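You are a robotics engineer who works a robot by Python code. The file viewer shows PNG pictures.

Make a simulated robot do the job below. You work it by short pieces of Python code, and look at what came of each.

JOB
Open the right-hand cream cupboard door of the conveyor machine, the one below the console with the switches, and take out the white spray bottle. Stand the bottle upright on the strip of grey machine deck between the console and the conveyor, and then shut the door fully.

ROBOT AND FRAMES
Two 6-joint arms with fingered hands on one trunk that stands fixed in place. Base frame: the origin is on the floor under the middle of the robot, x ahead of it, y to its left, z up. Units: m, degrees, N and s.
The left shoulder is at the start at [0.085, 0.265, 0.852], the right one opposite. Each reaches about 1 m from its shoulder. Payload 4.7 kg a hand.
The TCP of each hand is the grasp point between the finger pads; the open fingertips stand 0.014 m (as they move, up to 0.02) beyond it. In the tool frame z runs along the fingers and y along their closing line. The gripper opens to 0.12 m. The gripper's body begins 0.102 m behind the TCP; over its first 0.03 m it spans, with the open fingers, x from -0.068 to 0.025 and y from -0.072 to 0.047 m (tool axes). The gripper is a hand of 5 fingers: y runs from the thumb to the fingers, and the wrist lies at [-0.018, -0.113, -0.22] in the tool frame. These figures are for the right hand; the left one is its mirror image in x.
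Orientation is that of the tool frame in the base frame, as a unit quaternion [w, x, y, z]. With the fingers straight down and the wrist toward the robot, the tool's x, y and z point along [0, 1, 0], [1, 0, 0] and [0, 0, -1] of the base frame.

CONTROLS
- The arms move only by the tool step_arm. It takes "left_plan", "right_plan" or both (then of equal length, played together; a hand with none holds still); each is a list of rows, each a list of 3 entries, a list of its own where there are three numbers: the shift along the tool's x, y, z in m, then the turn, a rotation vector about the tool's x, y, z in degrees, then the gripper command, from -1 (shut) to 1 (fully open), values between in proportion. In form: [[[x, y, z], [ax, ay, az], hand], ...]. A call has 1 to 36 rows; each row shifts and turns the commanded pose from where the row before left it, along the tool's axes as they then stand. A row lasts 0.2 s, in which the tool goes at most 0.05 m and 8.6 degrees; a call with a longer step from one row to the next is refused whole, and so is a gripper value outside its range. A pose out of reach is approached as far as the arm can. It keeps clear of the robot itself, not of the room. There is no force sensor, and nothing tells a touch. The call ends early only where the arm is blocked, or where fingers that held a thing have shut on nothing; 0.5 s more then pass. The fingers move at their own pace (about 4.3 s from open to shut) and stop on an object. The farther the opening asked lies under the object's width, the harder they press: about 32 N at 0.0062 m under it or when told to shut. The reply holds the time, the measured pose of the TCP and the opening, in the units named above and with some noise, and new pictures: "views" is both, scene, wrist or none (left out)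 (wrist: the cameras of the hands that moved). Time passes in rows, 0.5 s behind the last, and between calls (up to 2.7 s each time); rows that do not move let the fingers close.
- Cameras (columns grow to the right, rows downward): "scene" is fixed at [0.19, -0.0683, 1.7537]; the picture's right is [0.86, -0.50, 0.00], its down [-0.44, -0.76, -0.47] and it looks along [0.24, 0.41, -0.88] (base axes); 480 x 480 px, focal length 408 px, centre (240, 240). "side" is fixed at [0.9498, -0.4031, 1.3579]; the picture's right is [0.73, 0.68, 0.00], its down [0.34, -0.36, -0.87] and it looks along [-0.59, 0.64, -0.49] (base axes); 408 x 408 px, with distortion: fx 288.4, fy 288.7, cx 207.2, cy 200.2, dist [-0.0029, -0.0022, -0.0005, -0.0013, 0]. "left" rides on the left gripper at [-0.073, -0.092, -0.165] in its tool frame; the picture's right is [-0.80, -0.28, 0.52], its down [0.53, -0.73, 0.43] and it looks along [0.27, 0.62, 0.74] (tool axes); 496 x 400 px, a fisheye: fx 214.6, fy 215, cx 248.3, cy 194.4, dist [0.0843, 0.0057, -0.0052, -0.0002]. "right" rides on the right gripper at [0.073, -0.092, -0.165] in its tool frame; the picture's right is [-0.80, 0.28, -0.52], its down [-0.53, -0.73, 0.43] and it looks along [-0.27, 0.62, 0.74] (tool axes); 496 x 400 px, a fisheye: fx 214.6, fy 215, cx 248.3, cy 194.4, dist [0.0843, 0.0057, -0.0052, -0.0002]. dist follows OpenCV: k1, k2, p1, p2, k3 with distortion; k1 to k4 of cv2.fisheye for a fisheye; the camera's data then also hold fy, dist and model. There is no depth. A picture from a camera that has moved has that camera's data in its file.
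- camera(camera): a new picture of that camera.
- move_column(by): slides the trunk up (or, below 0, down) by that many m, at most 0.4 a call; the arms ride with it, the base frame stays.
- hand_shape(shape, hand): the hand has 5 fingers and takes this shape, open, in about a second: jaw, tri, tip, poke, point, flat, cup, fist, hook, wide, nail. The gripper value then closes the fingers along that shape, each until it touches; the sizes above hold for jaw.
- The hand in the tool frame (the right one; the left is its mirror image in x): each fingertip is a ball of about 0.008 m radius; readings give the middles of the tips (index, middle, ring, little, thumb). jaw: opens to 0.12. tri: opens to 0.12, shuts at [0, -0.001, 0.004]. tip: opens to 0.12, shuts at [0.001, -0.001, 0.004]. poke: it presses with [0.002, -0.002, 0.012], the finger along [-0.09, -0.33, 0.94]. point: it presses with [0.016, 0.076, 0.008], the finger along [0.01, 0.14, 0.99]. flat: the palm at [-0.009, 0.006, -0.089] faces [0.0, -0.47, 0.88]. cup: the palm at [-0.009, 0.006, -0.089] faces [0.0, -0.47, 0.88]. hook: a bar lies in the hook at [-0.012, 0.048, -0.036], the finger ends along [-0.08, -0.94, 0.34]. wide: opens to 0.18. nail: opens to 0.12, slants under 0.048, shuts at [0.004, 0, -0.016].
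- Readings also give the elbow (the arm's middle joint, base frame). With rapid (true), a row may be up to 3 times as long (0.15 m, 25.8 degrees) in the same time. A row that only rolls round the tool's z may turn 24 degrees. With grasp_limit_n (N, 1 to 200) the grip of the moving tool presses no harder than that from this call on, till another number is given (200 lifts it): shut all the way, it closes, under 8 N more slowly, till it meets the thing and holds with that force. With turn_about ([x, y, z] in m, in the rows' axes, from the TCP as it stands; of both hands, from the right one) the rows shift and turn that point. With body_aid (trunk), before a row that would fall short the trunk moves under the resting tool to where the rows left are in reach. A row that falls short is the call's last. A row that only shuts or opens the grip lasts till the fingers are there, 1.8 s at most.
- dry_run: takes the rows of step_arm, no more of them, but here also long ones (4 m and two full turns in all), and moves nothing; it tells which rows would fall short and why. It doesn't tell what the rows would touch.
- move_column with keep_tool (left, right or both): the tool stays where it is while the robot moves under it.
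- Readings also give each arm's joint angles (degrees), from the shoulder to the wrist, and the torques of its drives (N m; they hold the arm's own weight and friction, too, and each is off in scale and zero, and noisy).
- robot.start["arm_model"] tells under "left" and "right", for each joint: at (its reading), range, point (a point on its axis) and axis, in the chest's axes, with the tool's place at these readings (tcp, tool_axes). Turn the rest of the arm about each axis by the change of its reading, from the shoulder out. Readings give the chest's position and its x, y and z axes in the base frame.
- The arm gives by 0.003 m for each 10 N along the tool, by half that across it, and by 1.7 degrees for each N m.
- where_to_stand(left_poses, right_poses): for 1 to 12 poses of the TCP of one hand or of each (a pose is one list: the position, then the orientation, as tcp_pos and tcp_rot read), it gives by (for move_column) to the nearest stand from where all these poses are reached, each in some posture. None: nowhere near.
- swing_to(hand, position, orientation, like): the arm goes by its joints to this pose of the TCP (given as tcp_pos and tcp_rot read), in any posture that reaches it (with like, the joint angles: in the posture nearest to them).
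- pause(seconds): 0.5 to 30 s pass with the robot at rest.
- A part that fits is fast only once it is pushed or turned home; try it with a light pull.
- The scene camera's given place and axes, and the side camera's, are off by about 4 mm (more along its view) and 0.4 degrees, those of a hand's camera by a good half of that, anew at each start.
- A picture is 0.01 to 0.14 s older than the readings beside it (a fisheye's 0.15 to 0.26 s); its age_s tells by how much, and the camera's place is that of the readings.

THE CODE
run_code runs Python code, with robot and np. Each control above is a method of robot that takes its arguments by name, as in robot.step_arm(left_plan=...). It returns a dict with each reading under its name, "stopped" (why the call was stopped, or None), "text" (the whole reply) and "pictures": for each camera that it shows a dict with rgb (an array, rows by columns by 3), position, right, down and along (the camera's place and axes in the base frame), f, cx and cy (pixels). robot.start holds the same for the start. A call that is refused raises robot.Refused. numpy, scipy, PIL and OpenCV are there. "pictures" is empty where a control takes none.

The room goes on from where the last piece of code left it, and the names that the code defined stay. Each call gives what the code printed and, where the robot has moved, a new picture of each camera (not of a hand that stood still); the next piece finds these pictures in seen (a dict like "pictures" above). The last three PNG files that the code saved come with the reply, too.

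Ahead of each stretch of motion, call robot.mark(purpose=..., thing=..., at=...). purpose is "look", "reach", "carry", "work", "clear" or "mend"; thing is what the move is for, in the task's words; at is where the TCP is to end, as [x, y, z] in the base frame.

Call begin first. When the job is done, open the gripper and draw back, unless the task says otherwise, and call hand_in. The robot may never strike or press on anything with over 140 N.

Request:
begin()

```text
The code runs in /workdir/runs/start0.
t: 0.0
left_tcp_pos: [0.4186, 0.5316, 1.0217]
left_tcp_rot: [-0.001, 0.707, 0.707, -0.001]
left_opening: 0.1197
left_shape: jaw
left_fingertips: [[-0.0076, 0.0687, 0.0042], [0.0133, 0.0678, 0.0045], [0.0332, 0.069, -0.0007], [0.0508, 0.067, -0.0217], [-0.0002, -0.0689, 0.0031]]
left_joint angles: [43.6, 116.3, 0.0, 102.4, 113.2, -90.2, 23.2]
left_joint torques: [7.42, 16.34, 0.67, -4.31, -0.31, 1.12, -0.06]
left_elbow: [0.0611, 0.6457, 1.0437]
right_tcp_pos: [0.6848, 0.1234, 1.091]
right_tcp_rot: [0.0, 0.708, 0.706, -0.001]
right_opening: 0.1198
right_shape: jaw
right_fingertips: [[0.0076, 0.068, 0.0036], [-0.0128, 0.0677, 0.0055], [-0.0337, 0.0689, 0.0002], [-0.0514, 0.0668, -0.0221], [0.0002, -0.0682, 0.0035]]
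right_joint angles: [122.1, -0.2, 0.0, 33.9, 12.2, -113.3, 33.2]
right_joint torques: [26.98, 14.43, 1.74, 6.04, -0.9, 1.53, 0.39]
right_elbow: [0.4184, -0.0644, 1.0768]
trunk travel left (down, up): [-0.323, 0.617]
chest position: [0.0034, 0.0031, 0.8462]
chest axes: [[1.0, 0.0004, -0.0033], [-0.0004, 1.0, -0.003], [0.0033, 0.003, 1.0]]
at 0 s; pictures: scene, right, left, side
```

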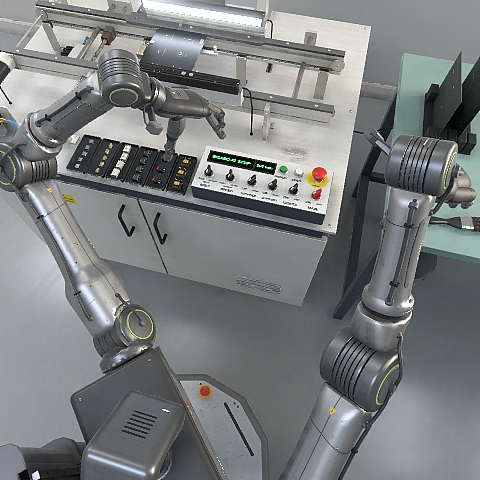

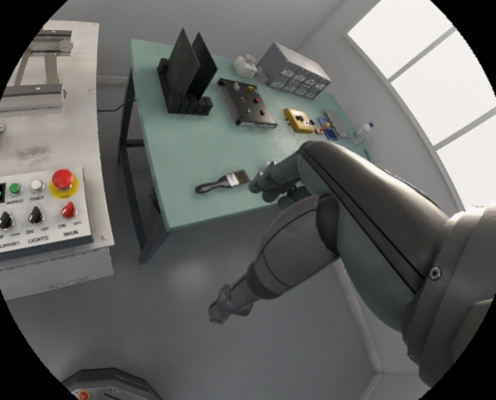

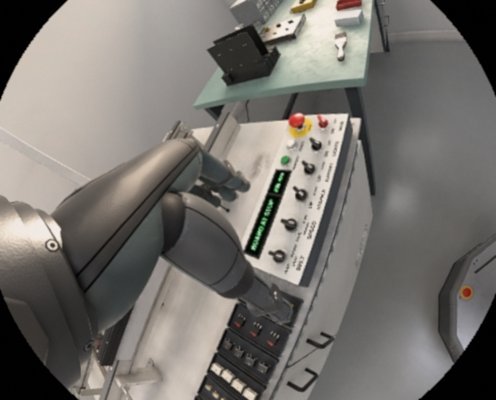

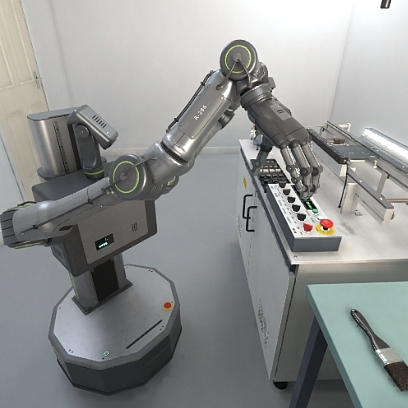

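```python
import json, pprint
from PIL import Image
s=robot.start
for k,v in s.items():
    if k not in('pictures','text'): print(k, v)
for k,p in s['pictures'].items():
    print(k,{a:b for a,b in p.items() if a!='rgb'})
def big(p,name,box=None,sc=3):
    im=Image.fromarray(np.array(p['rgb']).astype(np.uint8))
    if box: im=im.crop(box)
    im=im.resize((int(im.width*sc),int(im.height*sc)),Image.BICUBIC); im.save(name)
big(s['pictures']['scene'],'a.png',sc=2.5)
big(s['pictures']['side'],'b.png',sc=3)
big(s['pictures']['left'],'c.png',sc=2.5)
```

```text
stopped None
t 0.0
left_tcp_pos [0.4186, 0.5316, 1.0217]
left_tcp_rot [-0.001, 0.707, 0.707, -0.001]
left_opening 0.1197
left_shape jaw
left_fingertips [[-0.0076, 0.0687, 0.0042], [0.0133, 0.0678, 0.0045], [0.0332, 0.069, -0.0007], [0.0508, 0.067, -0.0217], [-0.0002, -0.0689, 0.0031]]
left_joint angles [43.6, 116.3, 0.0, 102.4, 113.2, -90.2, 23.2]
left_joint torques [7.42, 16.34, 0.67, -4.31, -0.31, 1.12, -0.06]
left_elbow [0.0611, 0.6457, 1.0437]
right_tcp_pos [0.6848, 0.1234, 1.091]
right_tcp_rot [0.0, 0.708, 0.706, -0.001]
right_opening 0.1198
right_shape jaw
right_fingertips [[0.0076, 0.068, 0.0036], [-0.0128, 0.0677, 0.0055], [-0.0337, 0.0689, 0.0002], [-0.0514, 0.0668, -0.0221], [0.0002, -0.0682, 0.0035]]
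right_joint angles [122.1, -0.2, 0.0, 33.9, 12.2, -113.3, 33.2]
right_joint torques [26.98, 14.43, 1.74, 6.04, -0.9, 1.53, 0.39]
right_elbow [0.4184, -0.0644, 1.0768]
trunk travel left (down, up) [-0.323, 0.617]
chest position [0.0034, 0.0031, 0.8462]
chest axes [[1.0, 0.0004, -0.0033], [-0.0004, 1.0, -0.003], [0.0033, 0.003, 1.0]]
arm_model {'left': {'at': [43.61, 116.33, 0.0, 102.42, 113.25, -90.22, 23.18], 'range': [[-66.0, 170.0], [-23.0, 147.0], [0.0, 0.0], [2.0, 144.0], [-164.0, 164.0], [-115.0, 115.0], [-172.0, 172.0]], 'point': [[0.0672, 0.1887, 0.0011], [0.0825, 0.2625, 0.0073], [0.0683, 0.3788, 0.059], [0.0585, 0.6435, 0.2012], [0.1361, 0.6294, 0.2768], [0.2977, 0.5416, 0.4006], [0.331, 0.5418, 0.3569]], 'axis': [[0.001, -0.9544, -0.2984], [0.7219, -0.2058, 0.6607], [0.0, 0.0, 0.0], [0.6831, 0.365, -0.6326], [-0.7288, 0.3962, -0.5584], [-0.3126, -0.9182, -0.2435], [-0.6064, -0.0044, 0.7952]], 'slides': [False, False, False, False, False, False, False], 'tcp': [0.4124, 0.5249, 0.1809], 'tool_axes': [[-0.0005, 1.0, 0.0052], [1.0, 0.0005, 0.0057], [0.0057, 0.0052, -1.0]]}, 'right': {'at': [122.14, -0.22, 0.0, 33.92, 12.24, -113.33, 33.19], 'range': [[-66.0, 170.0], [-23.0, 147.0], [0.0, 0.0], [2.0, 144.0], [-164.0, 164.0], [-115.0, 115.0], [-172.0, 172.0]], 'point': [[0.0672, -0.1938, 0.0], [0.086, -0.2594, 0.0325], [0.1893, -0.2037, 0.0838], [0.413, -0.0658, 0.2297], [0.4807, -0.0125, 0.297], [0.5629, 0.0981, 0.4706], [0.5963, 0.0983, 0.4269]], 'axis': [[-0.001, -0.9562, 0.2927], [0.5347, -0.2478, -0.8079], [0.0, 0.0, 0.0], [0.2518, -0.8659, 0.4323], [0.3709, 0.4989, 0.7833], [0.4356, -0.8384, 0.3278], [0.6063, 0.0041, -0.7952]], 'slides': [False, False, False, False, False, False, False], 'tcp': [0.6776, 0.1171, 0.2511], 'tool_axes': [[-0.0003, 1.0, 0.0049], [1.0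, 0.0002, 0.0056], [0.0056, 0.0049, -1.0]]}}
scene {'position': array([ 0.19  , -0.0683,  1.7537]), 'right': array([ 0.8645, -0.5027,  0.    ]), 'down': array([-0.4437, -0.7631, -0.4698]), 'along': array([ 0.2361,  0.4061, -0.8828]), 'f': 407.7, 'cx': 240.0, 'cy': 240.0, 'age_s': 0.068}
right {'position': array([0.5938, 0.1964, 1.2572]), 'right': array([ 0.2807, -0.8026,  0.5264]), 'down': array([-0.7327, -0.5334, -0.4226]), 'along': array([ 0.62  , -0.267 , -0.7378]), 'f': 214.6, 'cx': 248.3, 'cy': 194.4, 'fy': 215.0, 'dist': array([ 0.0843,  0.0057, -0.0052, -0.0002]), 'model': 'fisheye', 'age_s': 0.21}
left {'position': array([0.3287, 0.4576, 1.1858]), 'right': array([-0.2793, -0.8053, -0.523 ]), 'down': array([-0.7339,  0.5303, -0.4245]), 'along': array([ 0.6191,  0.2654, -0.7391]), 'f': 214.6, 'cx': 248.3, 'cy': 194.4, 'fy': 215.0, 'dist': array([ 0.0843,  0.0057, -0.0052, -0.0002]), 'model': 'fisheye', 'age_s': 0.229}
side {'position': array([ 0.9498, -0.4031,  1.3579]), 'right': array([0.7321, 0.6812, 0.    ]), 'down': array([ 0.336 , -0.3611, -0.8699]), 'along': array([-0.5925,  0.6369, -0.4932]), 'f': 288.4, 'cx': 207.2, 'cy': 200.2, 'fy': 288.7, 'dist': array([-0.0029, -0.0022, -0.0005, -0.0013,  0.    ]), 'model': 'radial', 'age_s': 0.115}
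at 0 s; pictures: a.png, b.png, c.png
```

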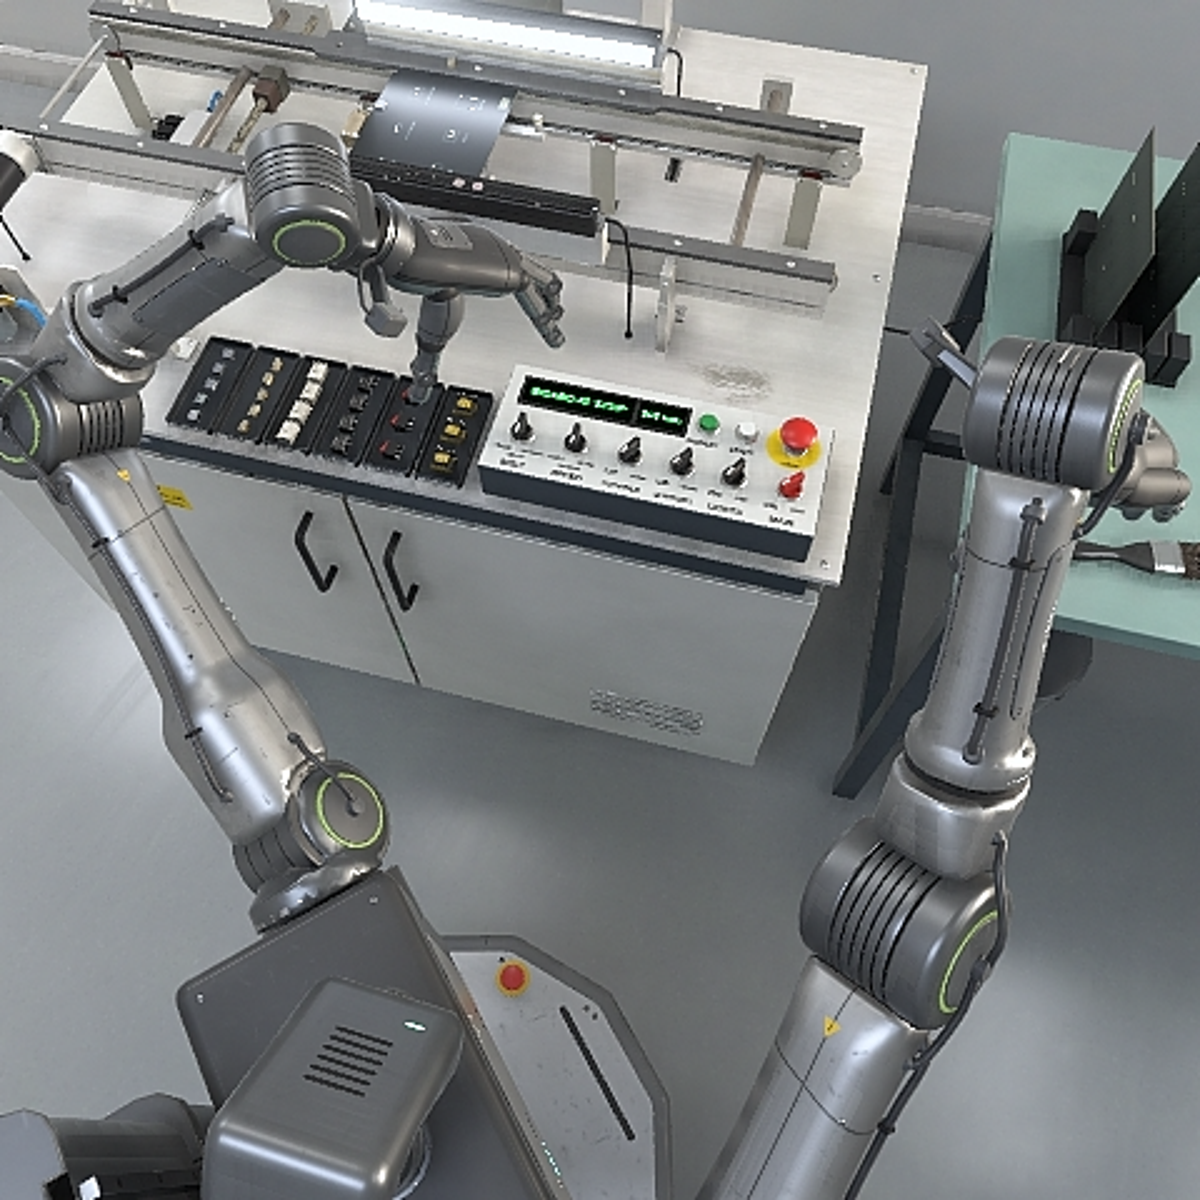

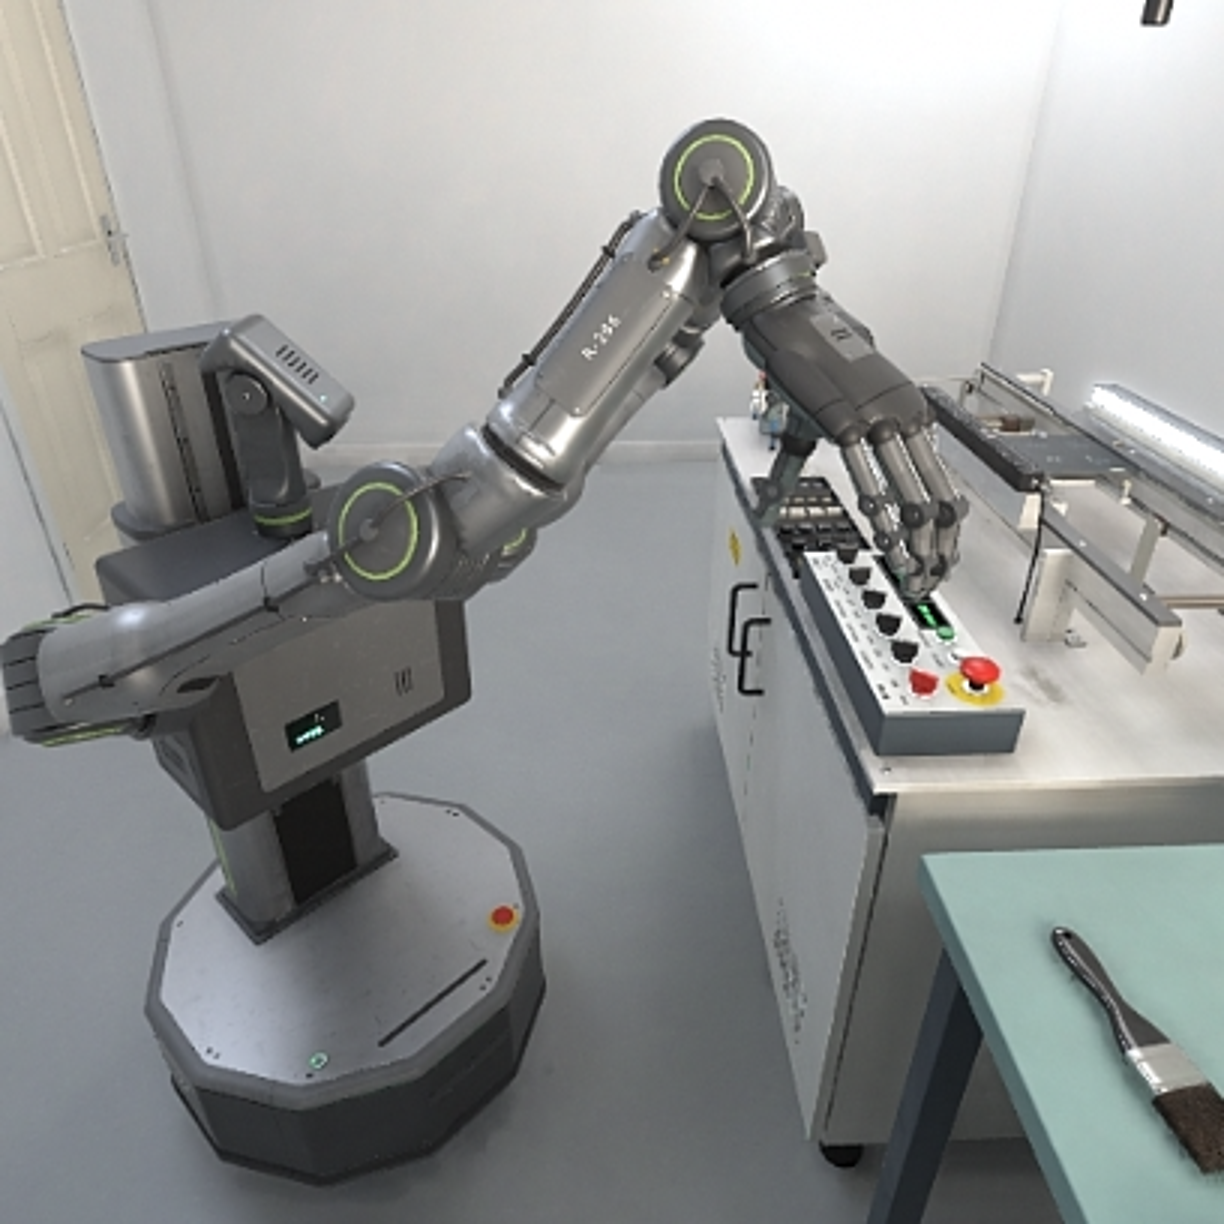

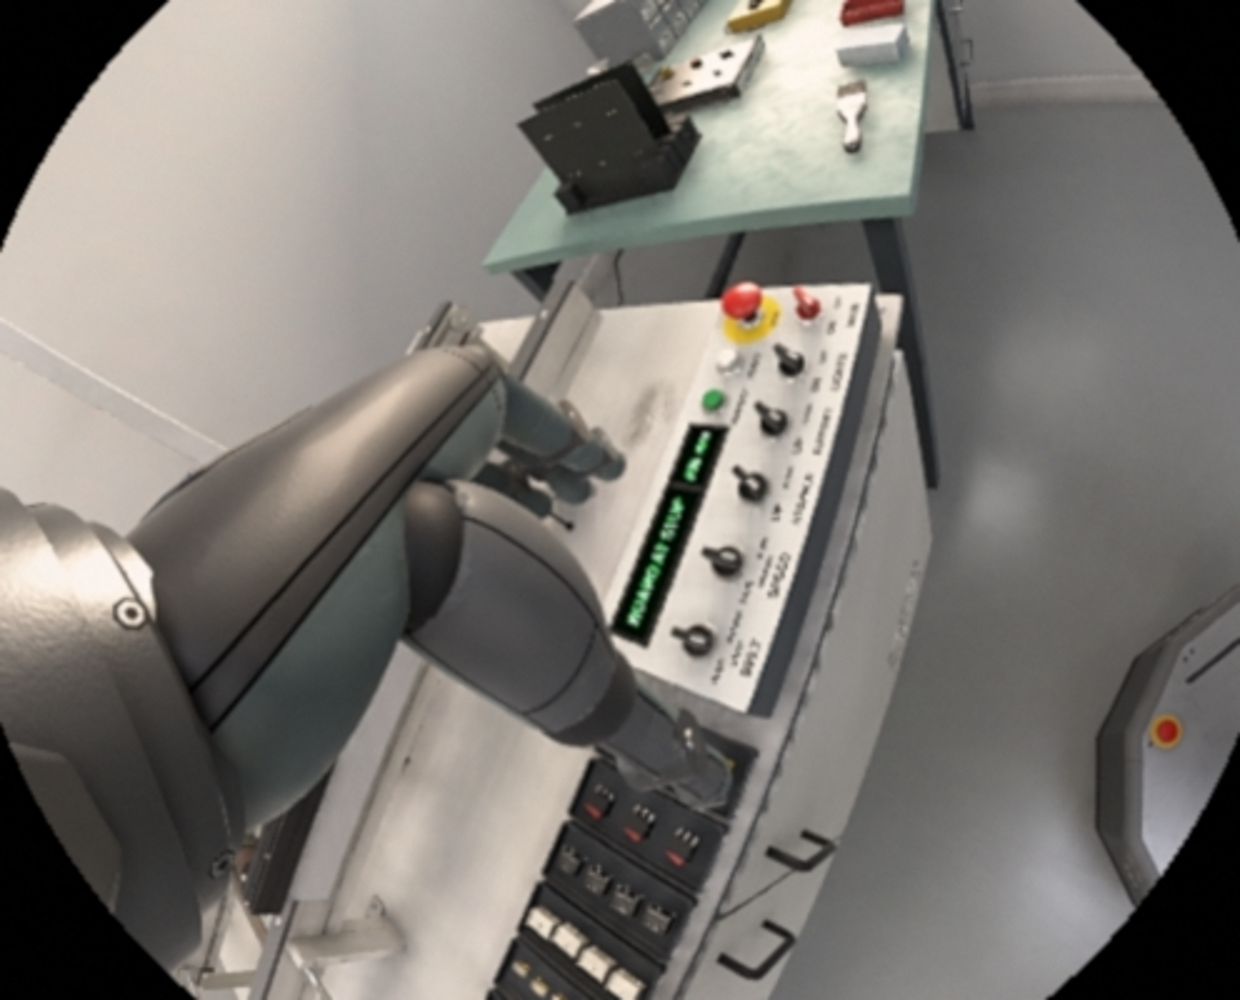

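```python
import cv2
from scipy.spatial.transform import Rotation as Rot
from PIL import ImageDraw
def camR(p): return np.array([p['right'],p['down'],p['along']]).T
def Kof(p): return np.array([[p['f'],0,p['cx']],[0,p.get('fy',p['f']),p['cy']],[0,0,1.]])
def ray(p,u,v):
    pt=np.array([[[u,v]]],float)
    if p.get('model')=='fisheye':
        x=(u-p['cx'])/p['f']; y=(v-p['cy'])/p['fy']; td=np.hypot(x,y); k=p['dist']; th=td
        for _ in range(30):
            f=th*(1+k[0]*th**2+k[1]*th**4+k[2]*th**6+k[3]*th**8)-td
            df=1+3*k[0]*th**2+5*k[1]*th**4+7*k[2]*th**6+9*k[3]*th**8
            th-=f/df
        d=np.array([np.sin(th)*x/max(td,1e-9),np.sin(th)*y/max(td,1e-9),np.cos(th)])
    elif p.get('model')=='radial':
        xy=cv2.undistortPoints(pt,Kof(p),np.array(p['dist']))[0,0]; d=np.array([xy[0],xy[1],1])
    else: d=np.array([(u-p['cx'])/p['f'],(v-p['cy'])/p['f'],1])
    d=camR(p)@d
    return np.array(p['position'],float),d/np.linalg.norm(d)
def proj(p,X):
    c=np.linalg.solve(camR(p),np.array(X,float)-p['position'])
    if p.get('model')=='fisheye':
        r=np.hypot(c[0],c[1]); th=np.arctan2(r,c[2]); k=p['dist']
        td=th*(1+k[0]*th**2+k[1]*th**4+k[2]*th**6+k[3]*th**8)
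        return np.array([p['cx']+p['f']*td*c[0]/r,p['cy']+p['fy']*td*c[1]/r])
    if p.get('model')=='radial':
        return cv2.projectPoints(c[None],np.zeros(3),np.zeros(3),Kof(p),np.array(p['dist']))[0][0,0]
    return np.array([p['cx']+p['f']*c[0]/c[2],p['cy']+p['f']*c[1]/c[2]])
def tri(obs):
    A=np.zeros((3,3));b=np.zeros(3);rs=[]
    for p,u,v in obs:
        o,d=ray(p,u,v);M=np.eye(3)-np.outer(d,d);A+=M;b+=M@o;rs.append((o,M))
    X=np.linalg.solve(A,b)
    return X.round(4),[round(float(np.linalg.norm(M@(X-o))),4) for o,M in rs]
def onz(p,u,v,z):
    o,d=ray(p,u,v);return o+d*(z-o[2])/d[2]
def crop(p,name,box,sc=8,step=10,pts=None,gamma=1):
    a=np.array(p['rgb']).astype(float)
    if gamma!=1: a=255*(a/255)**gamma
    im=Image.fromarray(a.clip(0,255).astype(np.uint8)).crop(box)
    im=im.resize((int(im.width*sc),int(im.height*sc)),Image.BICUBIC)
    dr=ImageDraw.Draw(im)
    for x in range((box[0]//step+1)*step,box[2],step):
        X=(x-box[0])*sc; dr.line([X,0,X,8],fill=(255,0,0)); dr.text((X+2,8),str(x),fill=(255,0,0))
    for y in range((box[1]//step+1)*step,box[3],step):
        Y=(y-box[1])*sc; dr.line([0,Y,8,Y],fill=(255,0,0)); dr.text((10,Y-5),str(y),fill=(255,0,0))
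    if pts is not None:
        for X in pts:
            u,v=proj(p,X);U=(u-box[0])*sc;V=(v-box[1])*sc
            dr.ellipse([U-2,V-2,U+2,V+2],fill=(255,0,255))
    im.save(name)
def avg(cam,n=6):
    ps=[robot.camera(camera=cam)['pictures'][cam] for _ in range(n)]
    p=dict(ps[-1]);p['rgb']=np.mean([np.array(q['rgb'],float) for q in ps],0)
    for k in('position','right','down','along'): p[k]=np.mean([q[k] for q in ps],0)
    return p
P0={c:avg(c,4) for c in('scene','side','left','right')}
crop(P0['scene'],'a.png',(100,180,200,290),10)
crop(P0['side'],'b.png',(225,170,305,290),10)
crop(P0['left'],'c.png',(270,310,360,400),12)
```

```text
at 0 s; pictures: a.png, b.png, c.png
```

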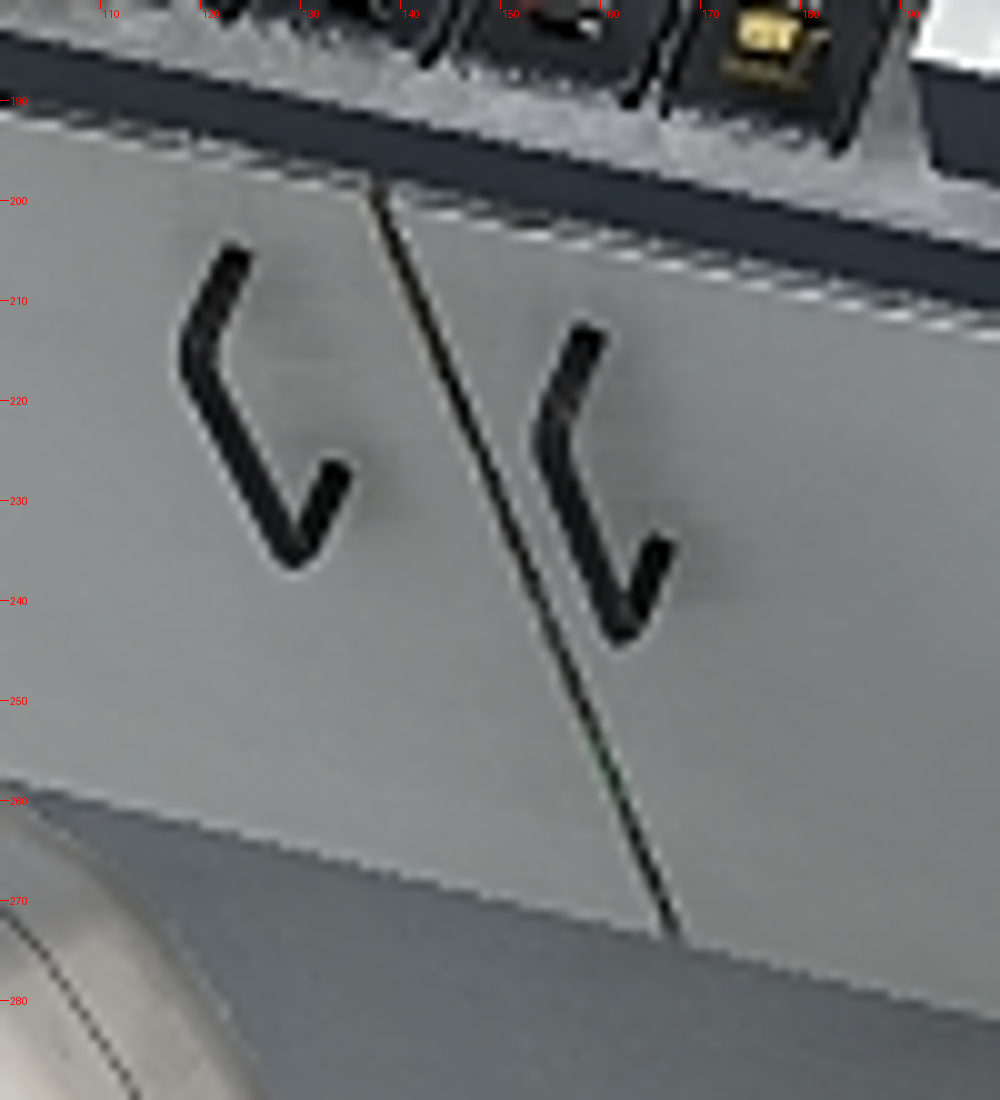

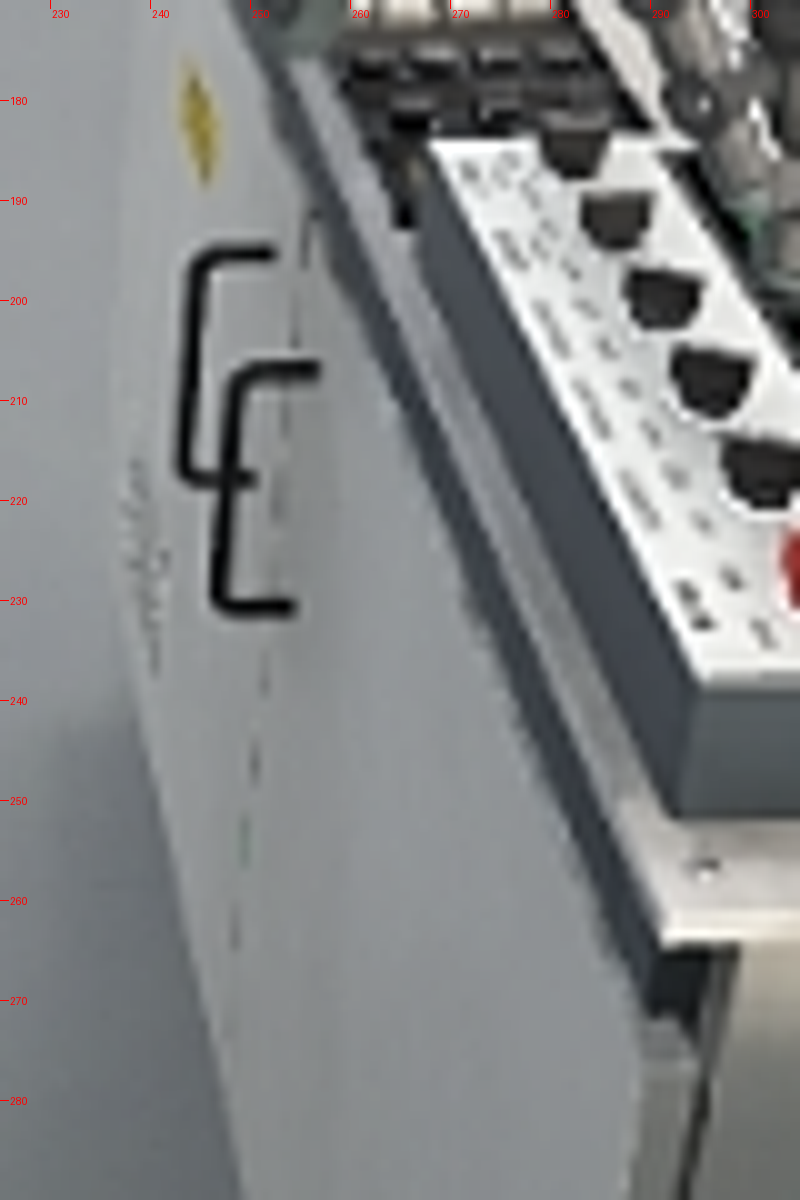

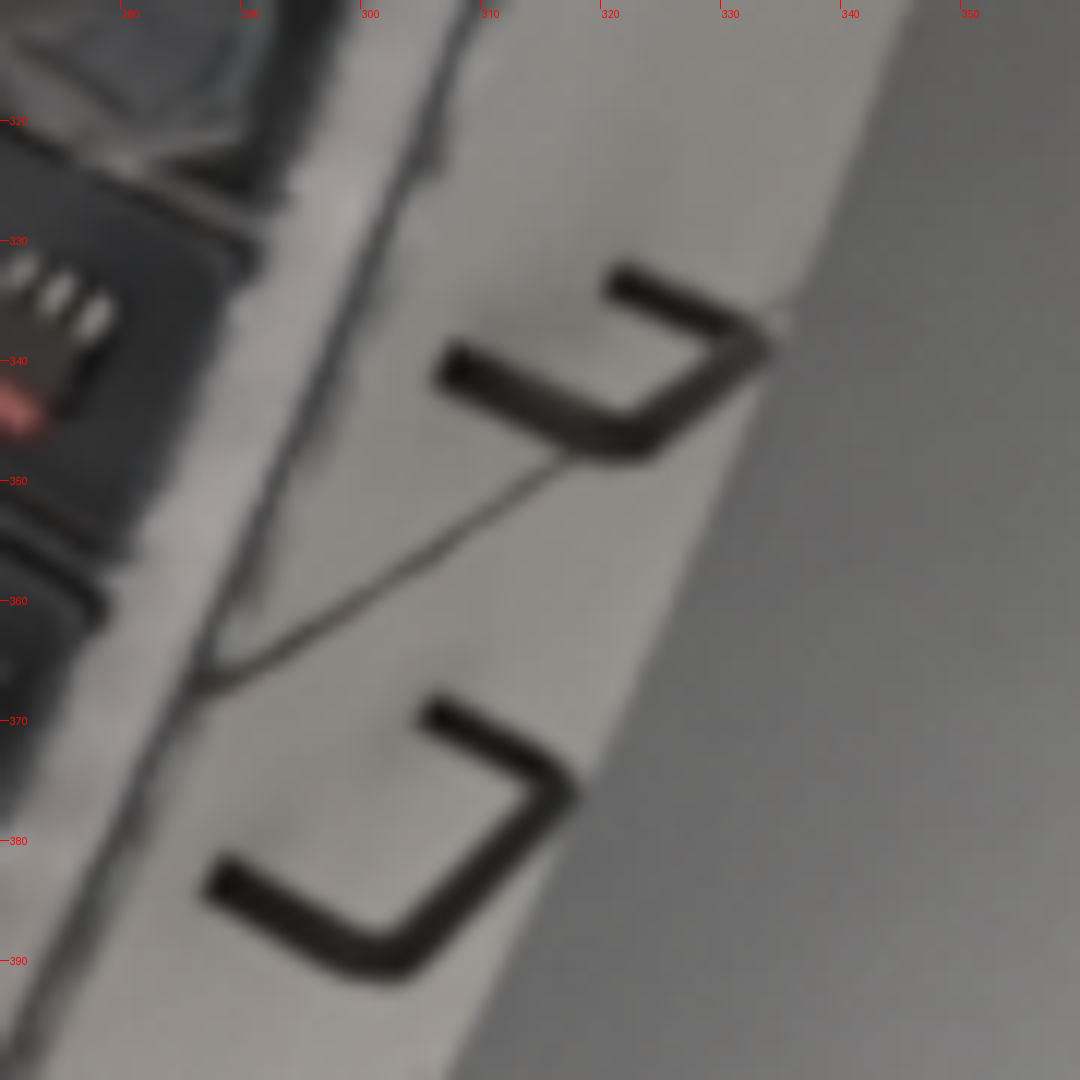

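```python
S,D,L,Rr=P0['scene'],P0['side'],P0['left'],P0['right']
print('R top foot',tri([(S,159,212.8),(D,256.8,206.9),(L,307,340.3)]))
print('R bot foot',tri([(S,166,233.8),(D,254.5,230.6),(L,320.8,333.3)]))
print('R top corner',tri([(S,154.2,223.2),(D,248.6,207),(L,321.8,347.8)]))
print('R bot corner',tri([(S,162.2,244.5),(D,246.5,230.8),(L,334,338.5)]))
print('L top foot',tri([(S,123.8,205),(D,252.6,195.2),(L,287.6,383)]))
print('L bot foot',tri([(S,133.8,226.3),(D,250.5,217.8),(L,305.3,369)]))
print('gap top',tri([(S,137.5,198.5),(D,256.3,190.5),(L,287,367.7)]))
crop(S,'a.png',(270,150,370,320),7)
crop(D,'b.png',(250,210,360,400),6)
crop(Rr,'c.png',(0,150,150,320),7)
```

```text
R top foot (array([0.3091, 0.6482, 0.6417]), [0.0095, 0.007, 0.0028])
R bot foot (array([0.309 , 0.6492, 0.5005]), [0.01, 0.0074, 0.0029])
R top corner (array([0.28  , 0.6211, 0.6412]), [0.0095, 0.0072, 0.0026])
R bot corner (array([0.2803, 0.6185, 0.5008]), [0.0089, 0.0066, 0.0026])
L top foot (array([0.2238, 0.734 , 0.64  ]), [0.009, 0.0065, 0.0028])
L bot foot (array([0.2239, 0.7341, 0.4999]), [0.01, 0.0075, 0.0028])
gap top (array([0.268 , 0.6936, 0.6985]), [0.0078, 0.0057, 0.0024])
at 0 s; pictures: a.png, b.png, c.png
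```

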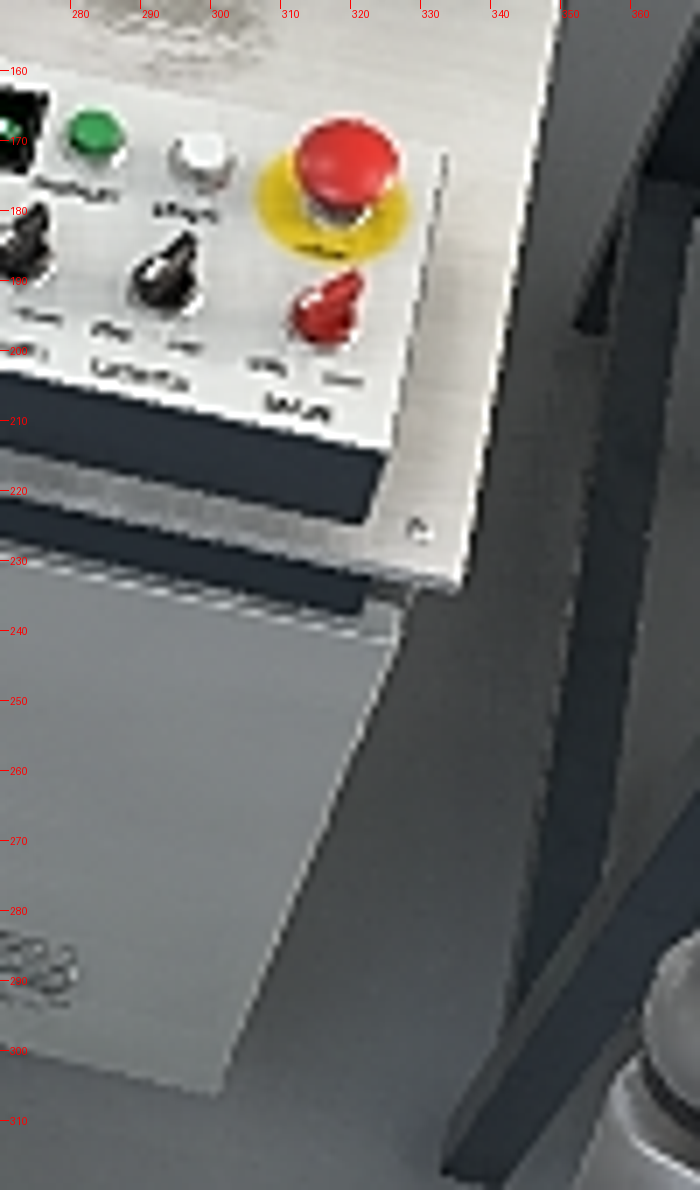

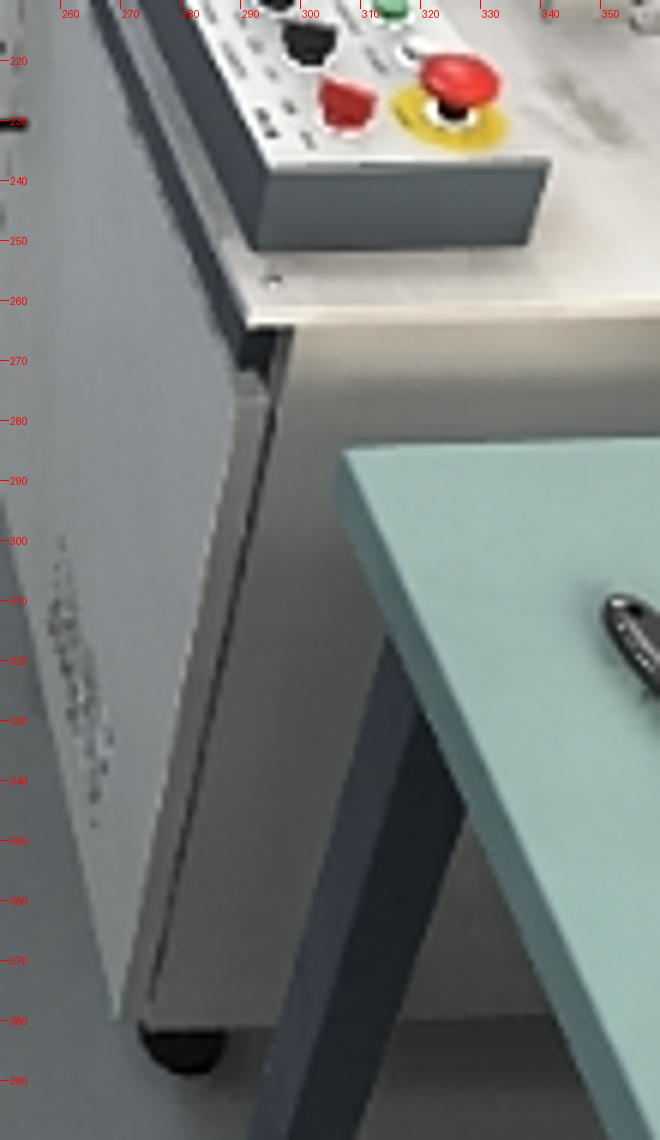

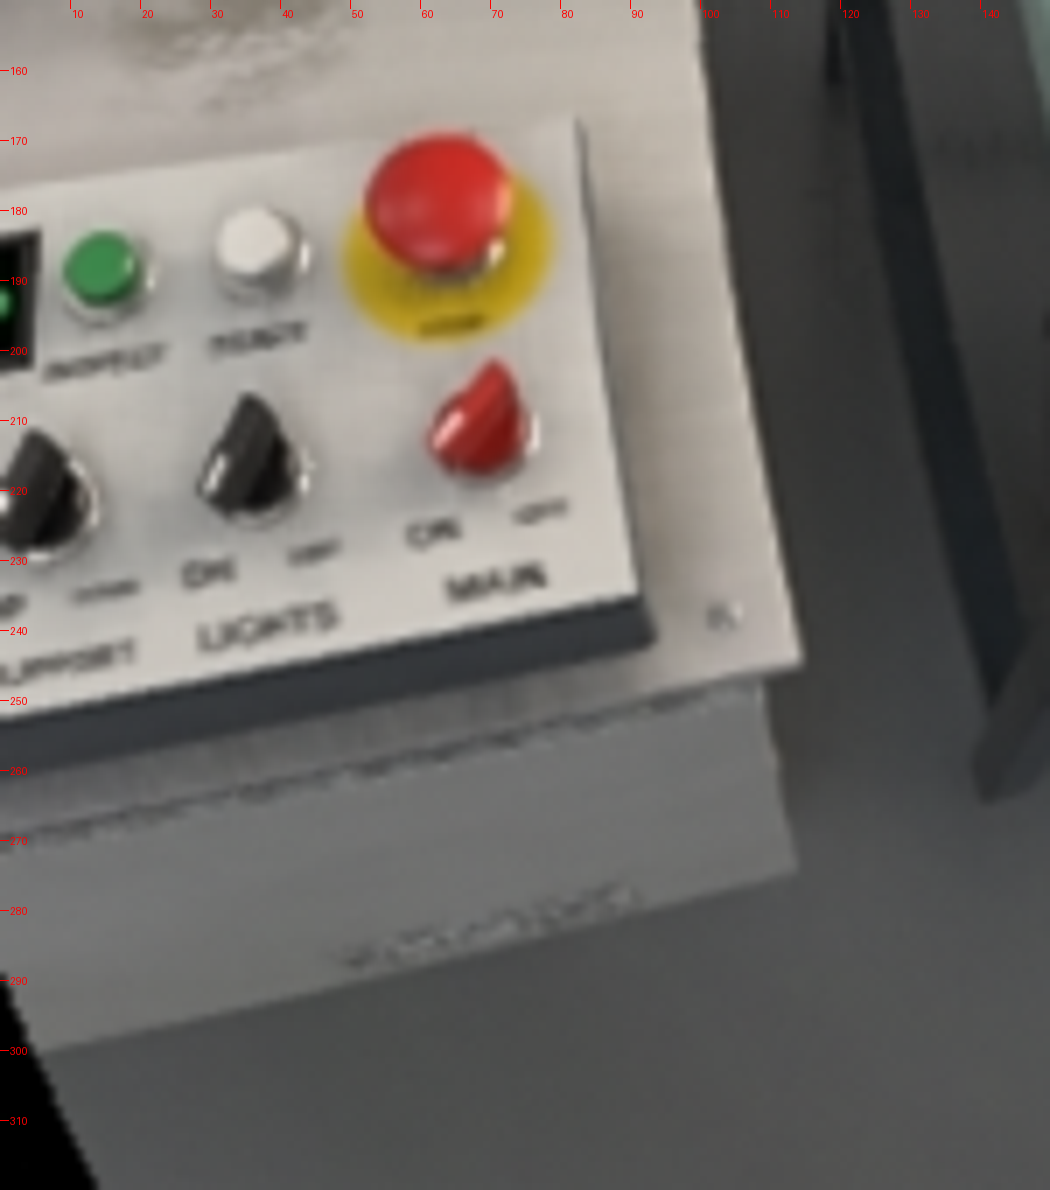

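```python
crop(L,'a.png',(220,90,400,300),6)
crop(S,'b.png',(170,50,400,230),6)
crop(D,'c.png',(255,110,408,270),8)
```

```text
at 0 s; pictures: a.png, b.png, c.png
```

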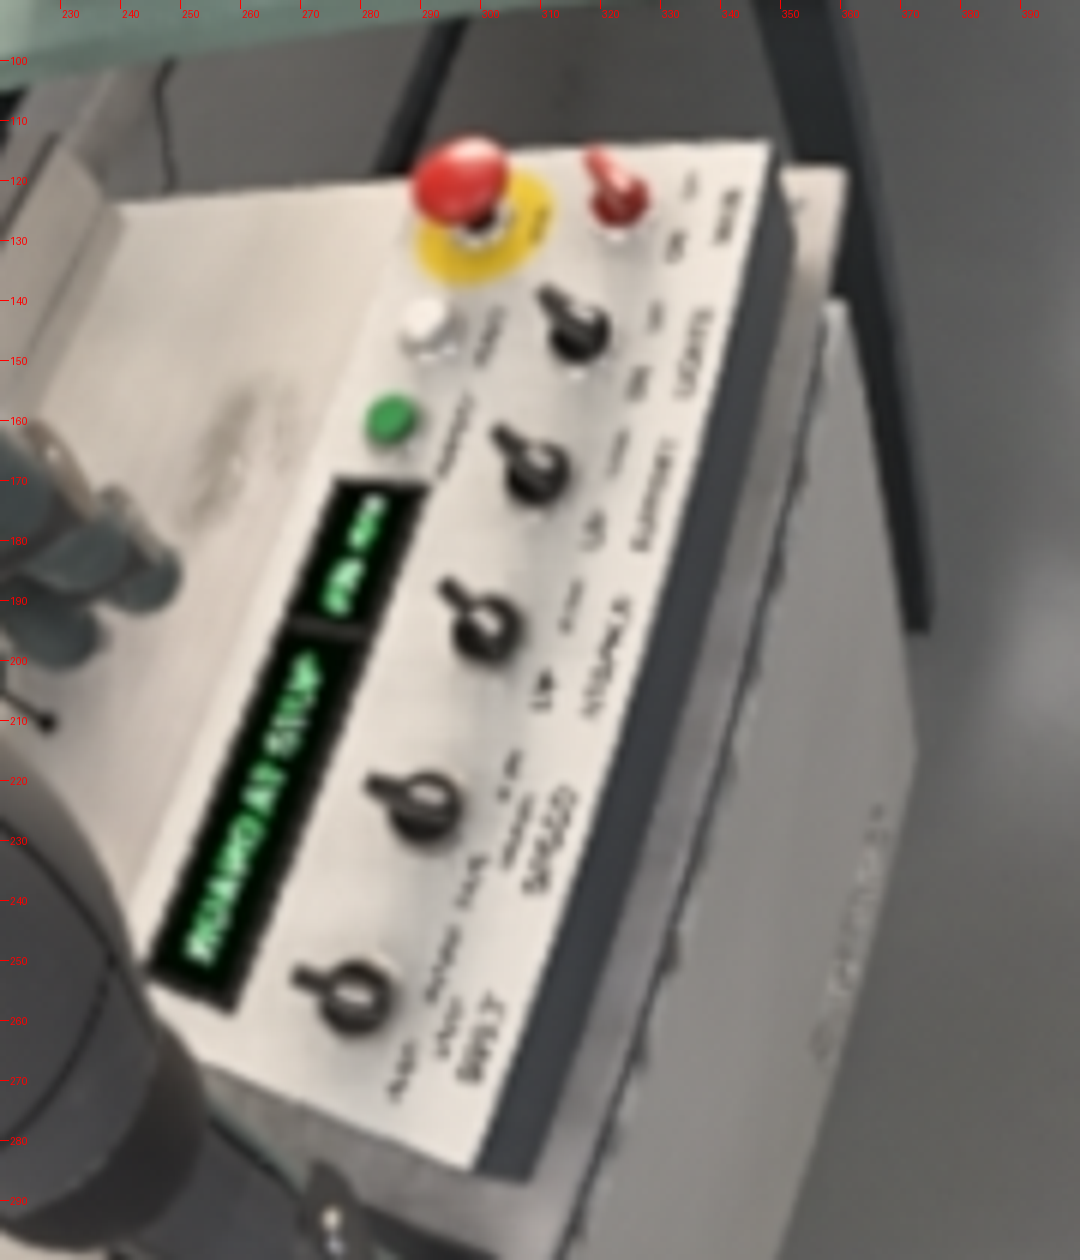

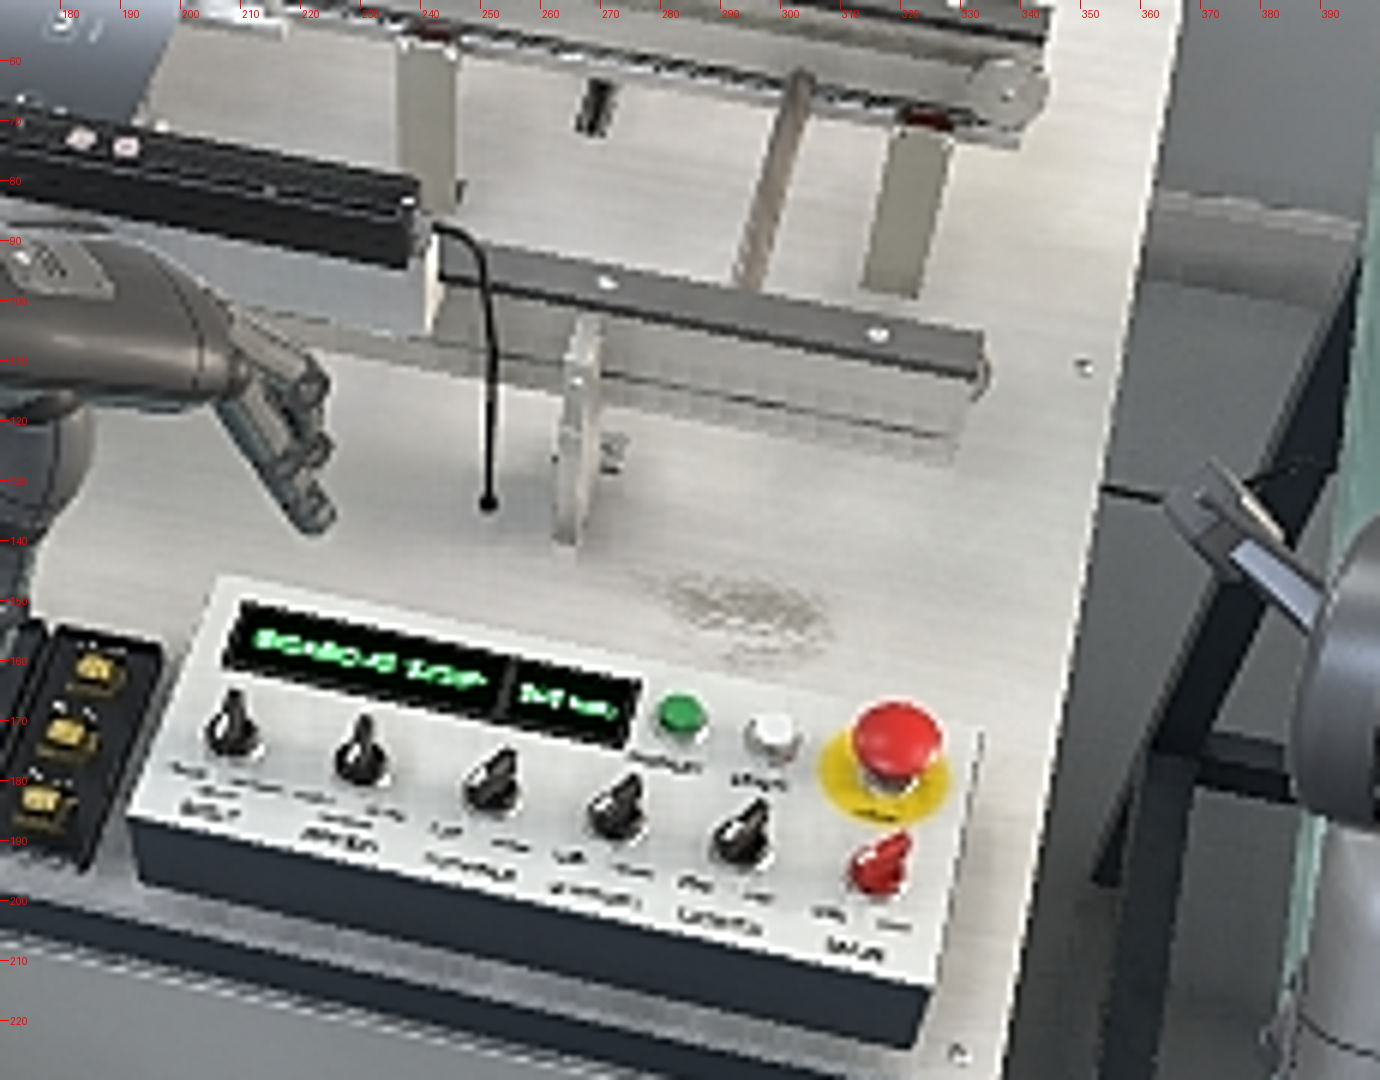

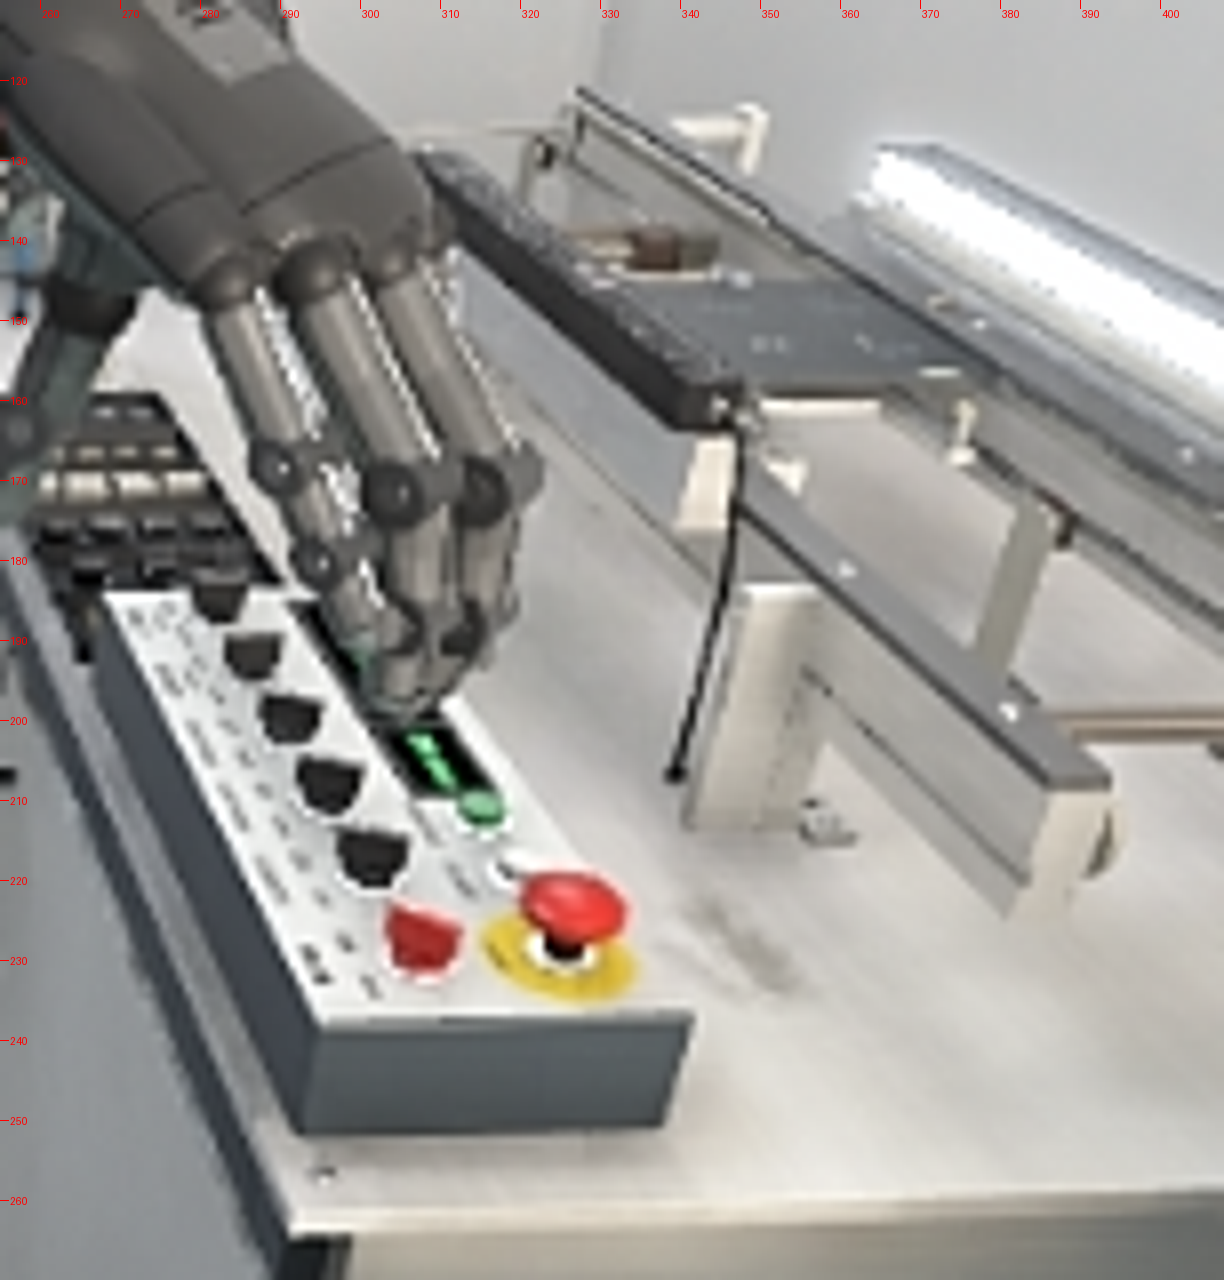

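```python
crop(Rr,'a.png',(0,0,270,270),5)
crop(S,'b.png',(320,30,480,330),4)
crop(S,'c.png',(150,350,300,480),7)
```

```text
at 0 s; pictures: a.png, b.png, c.png
```

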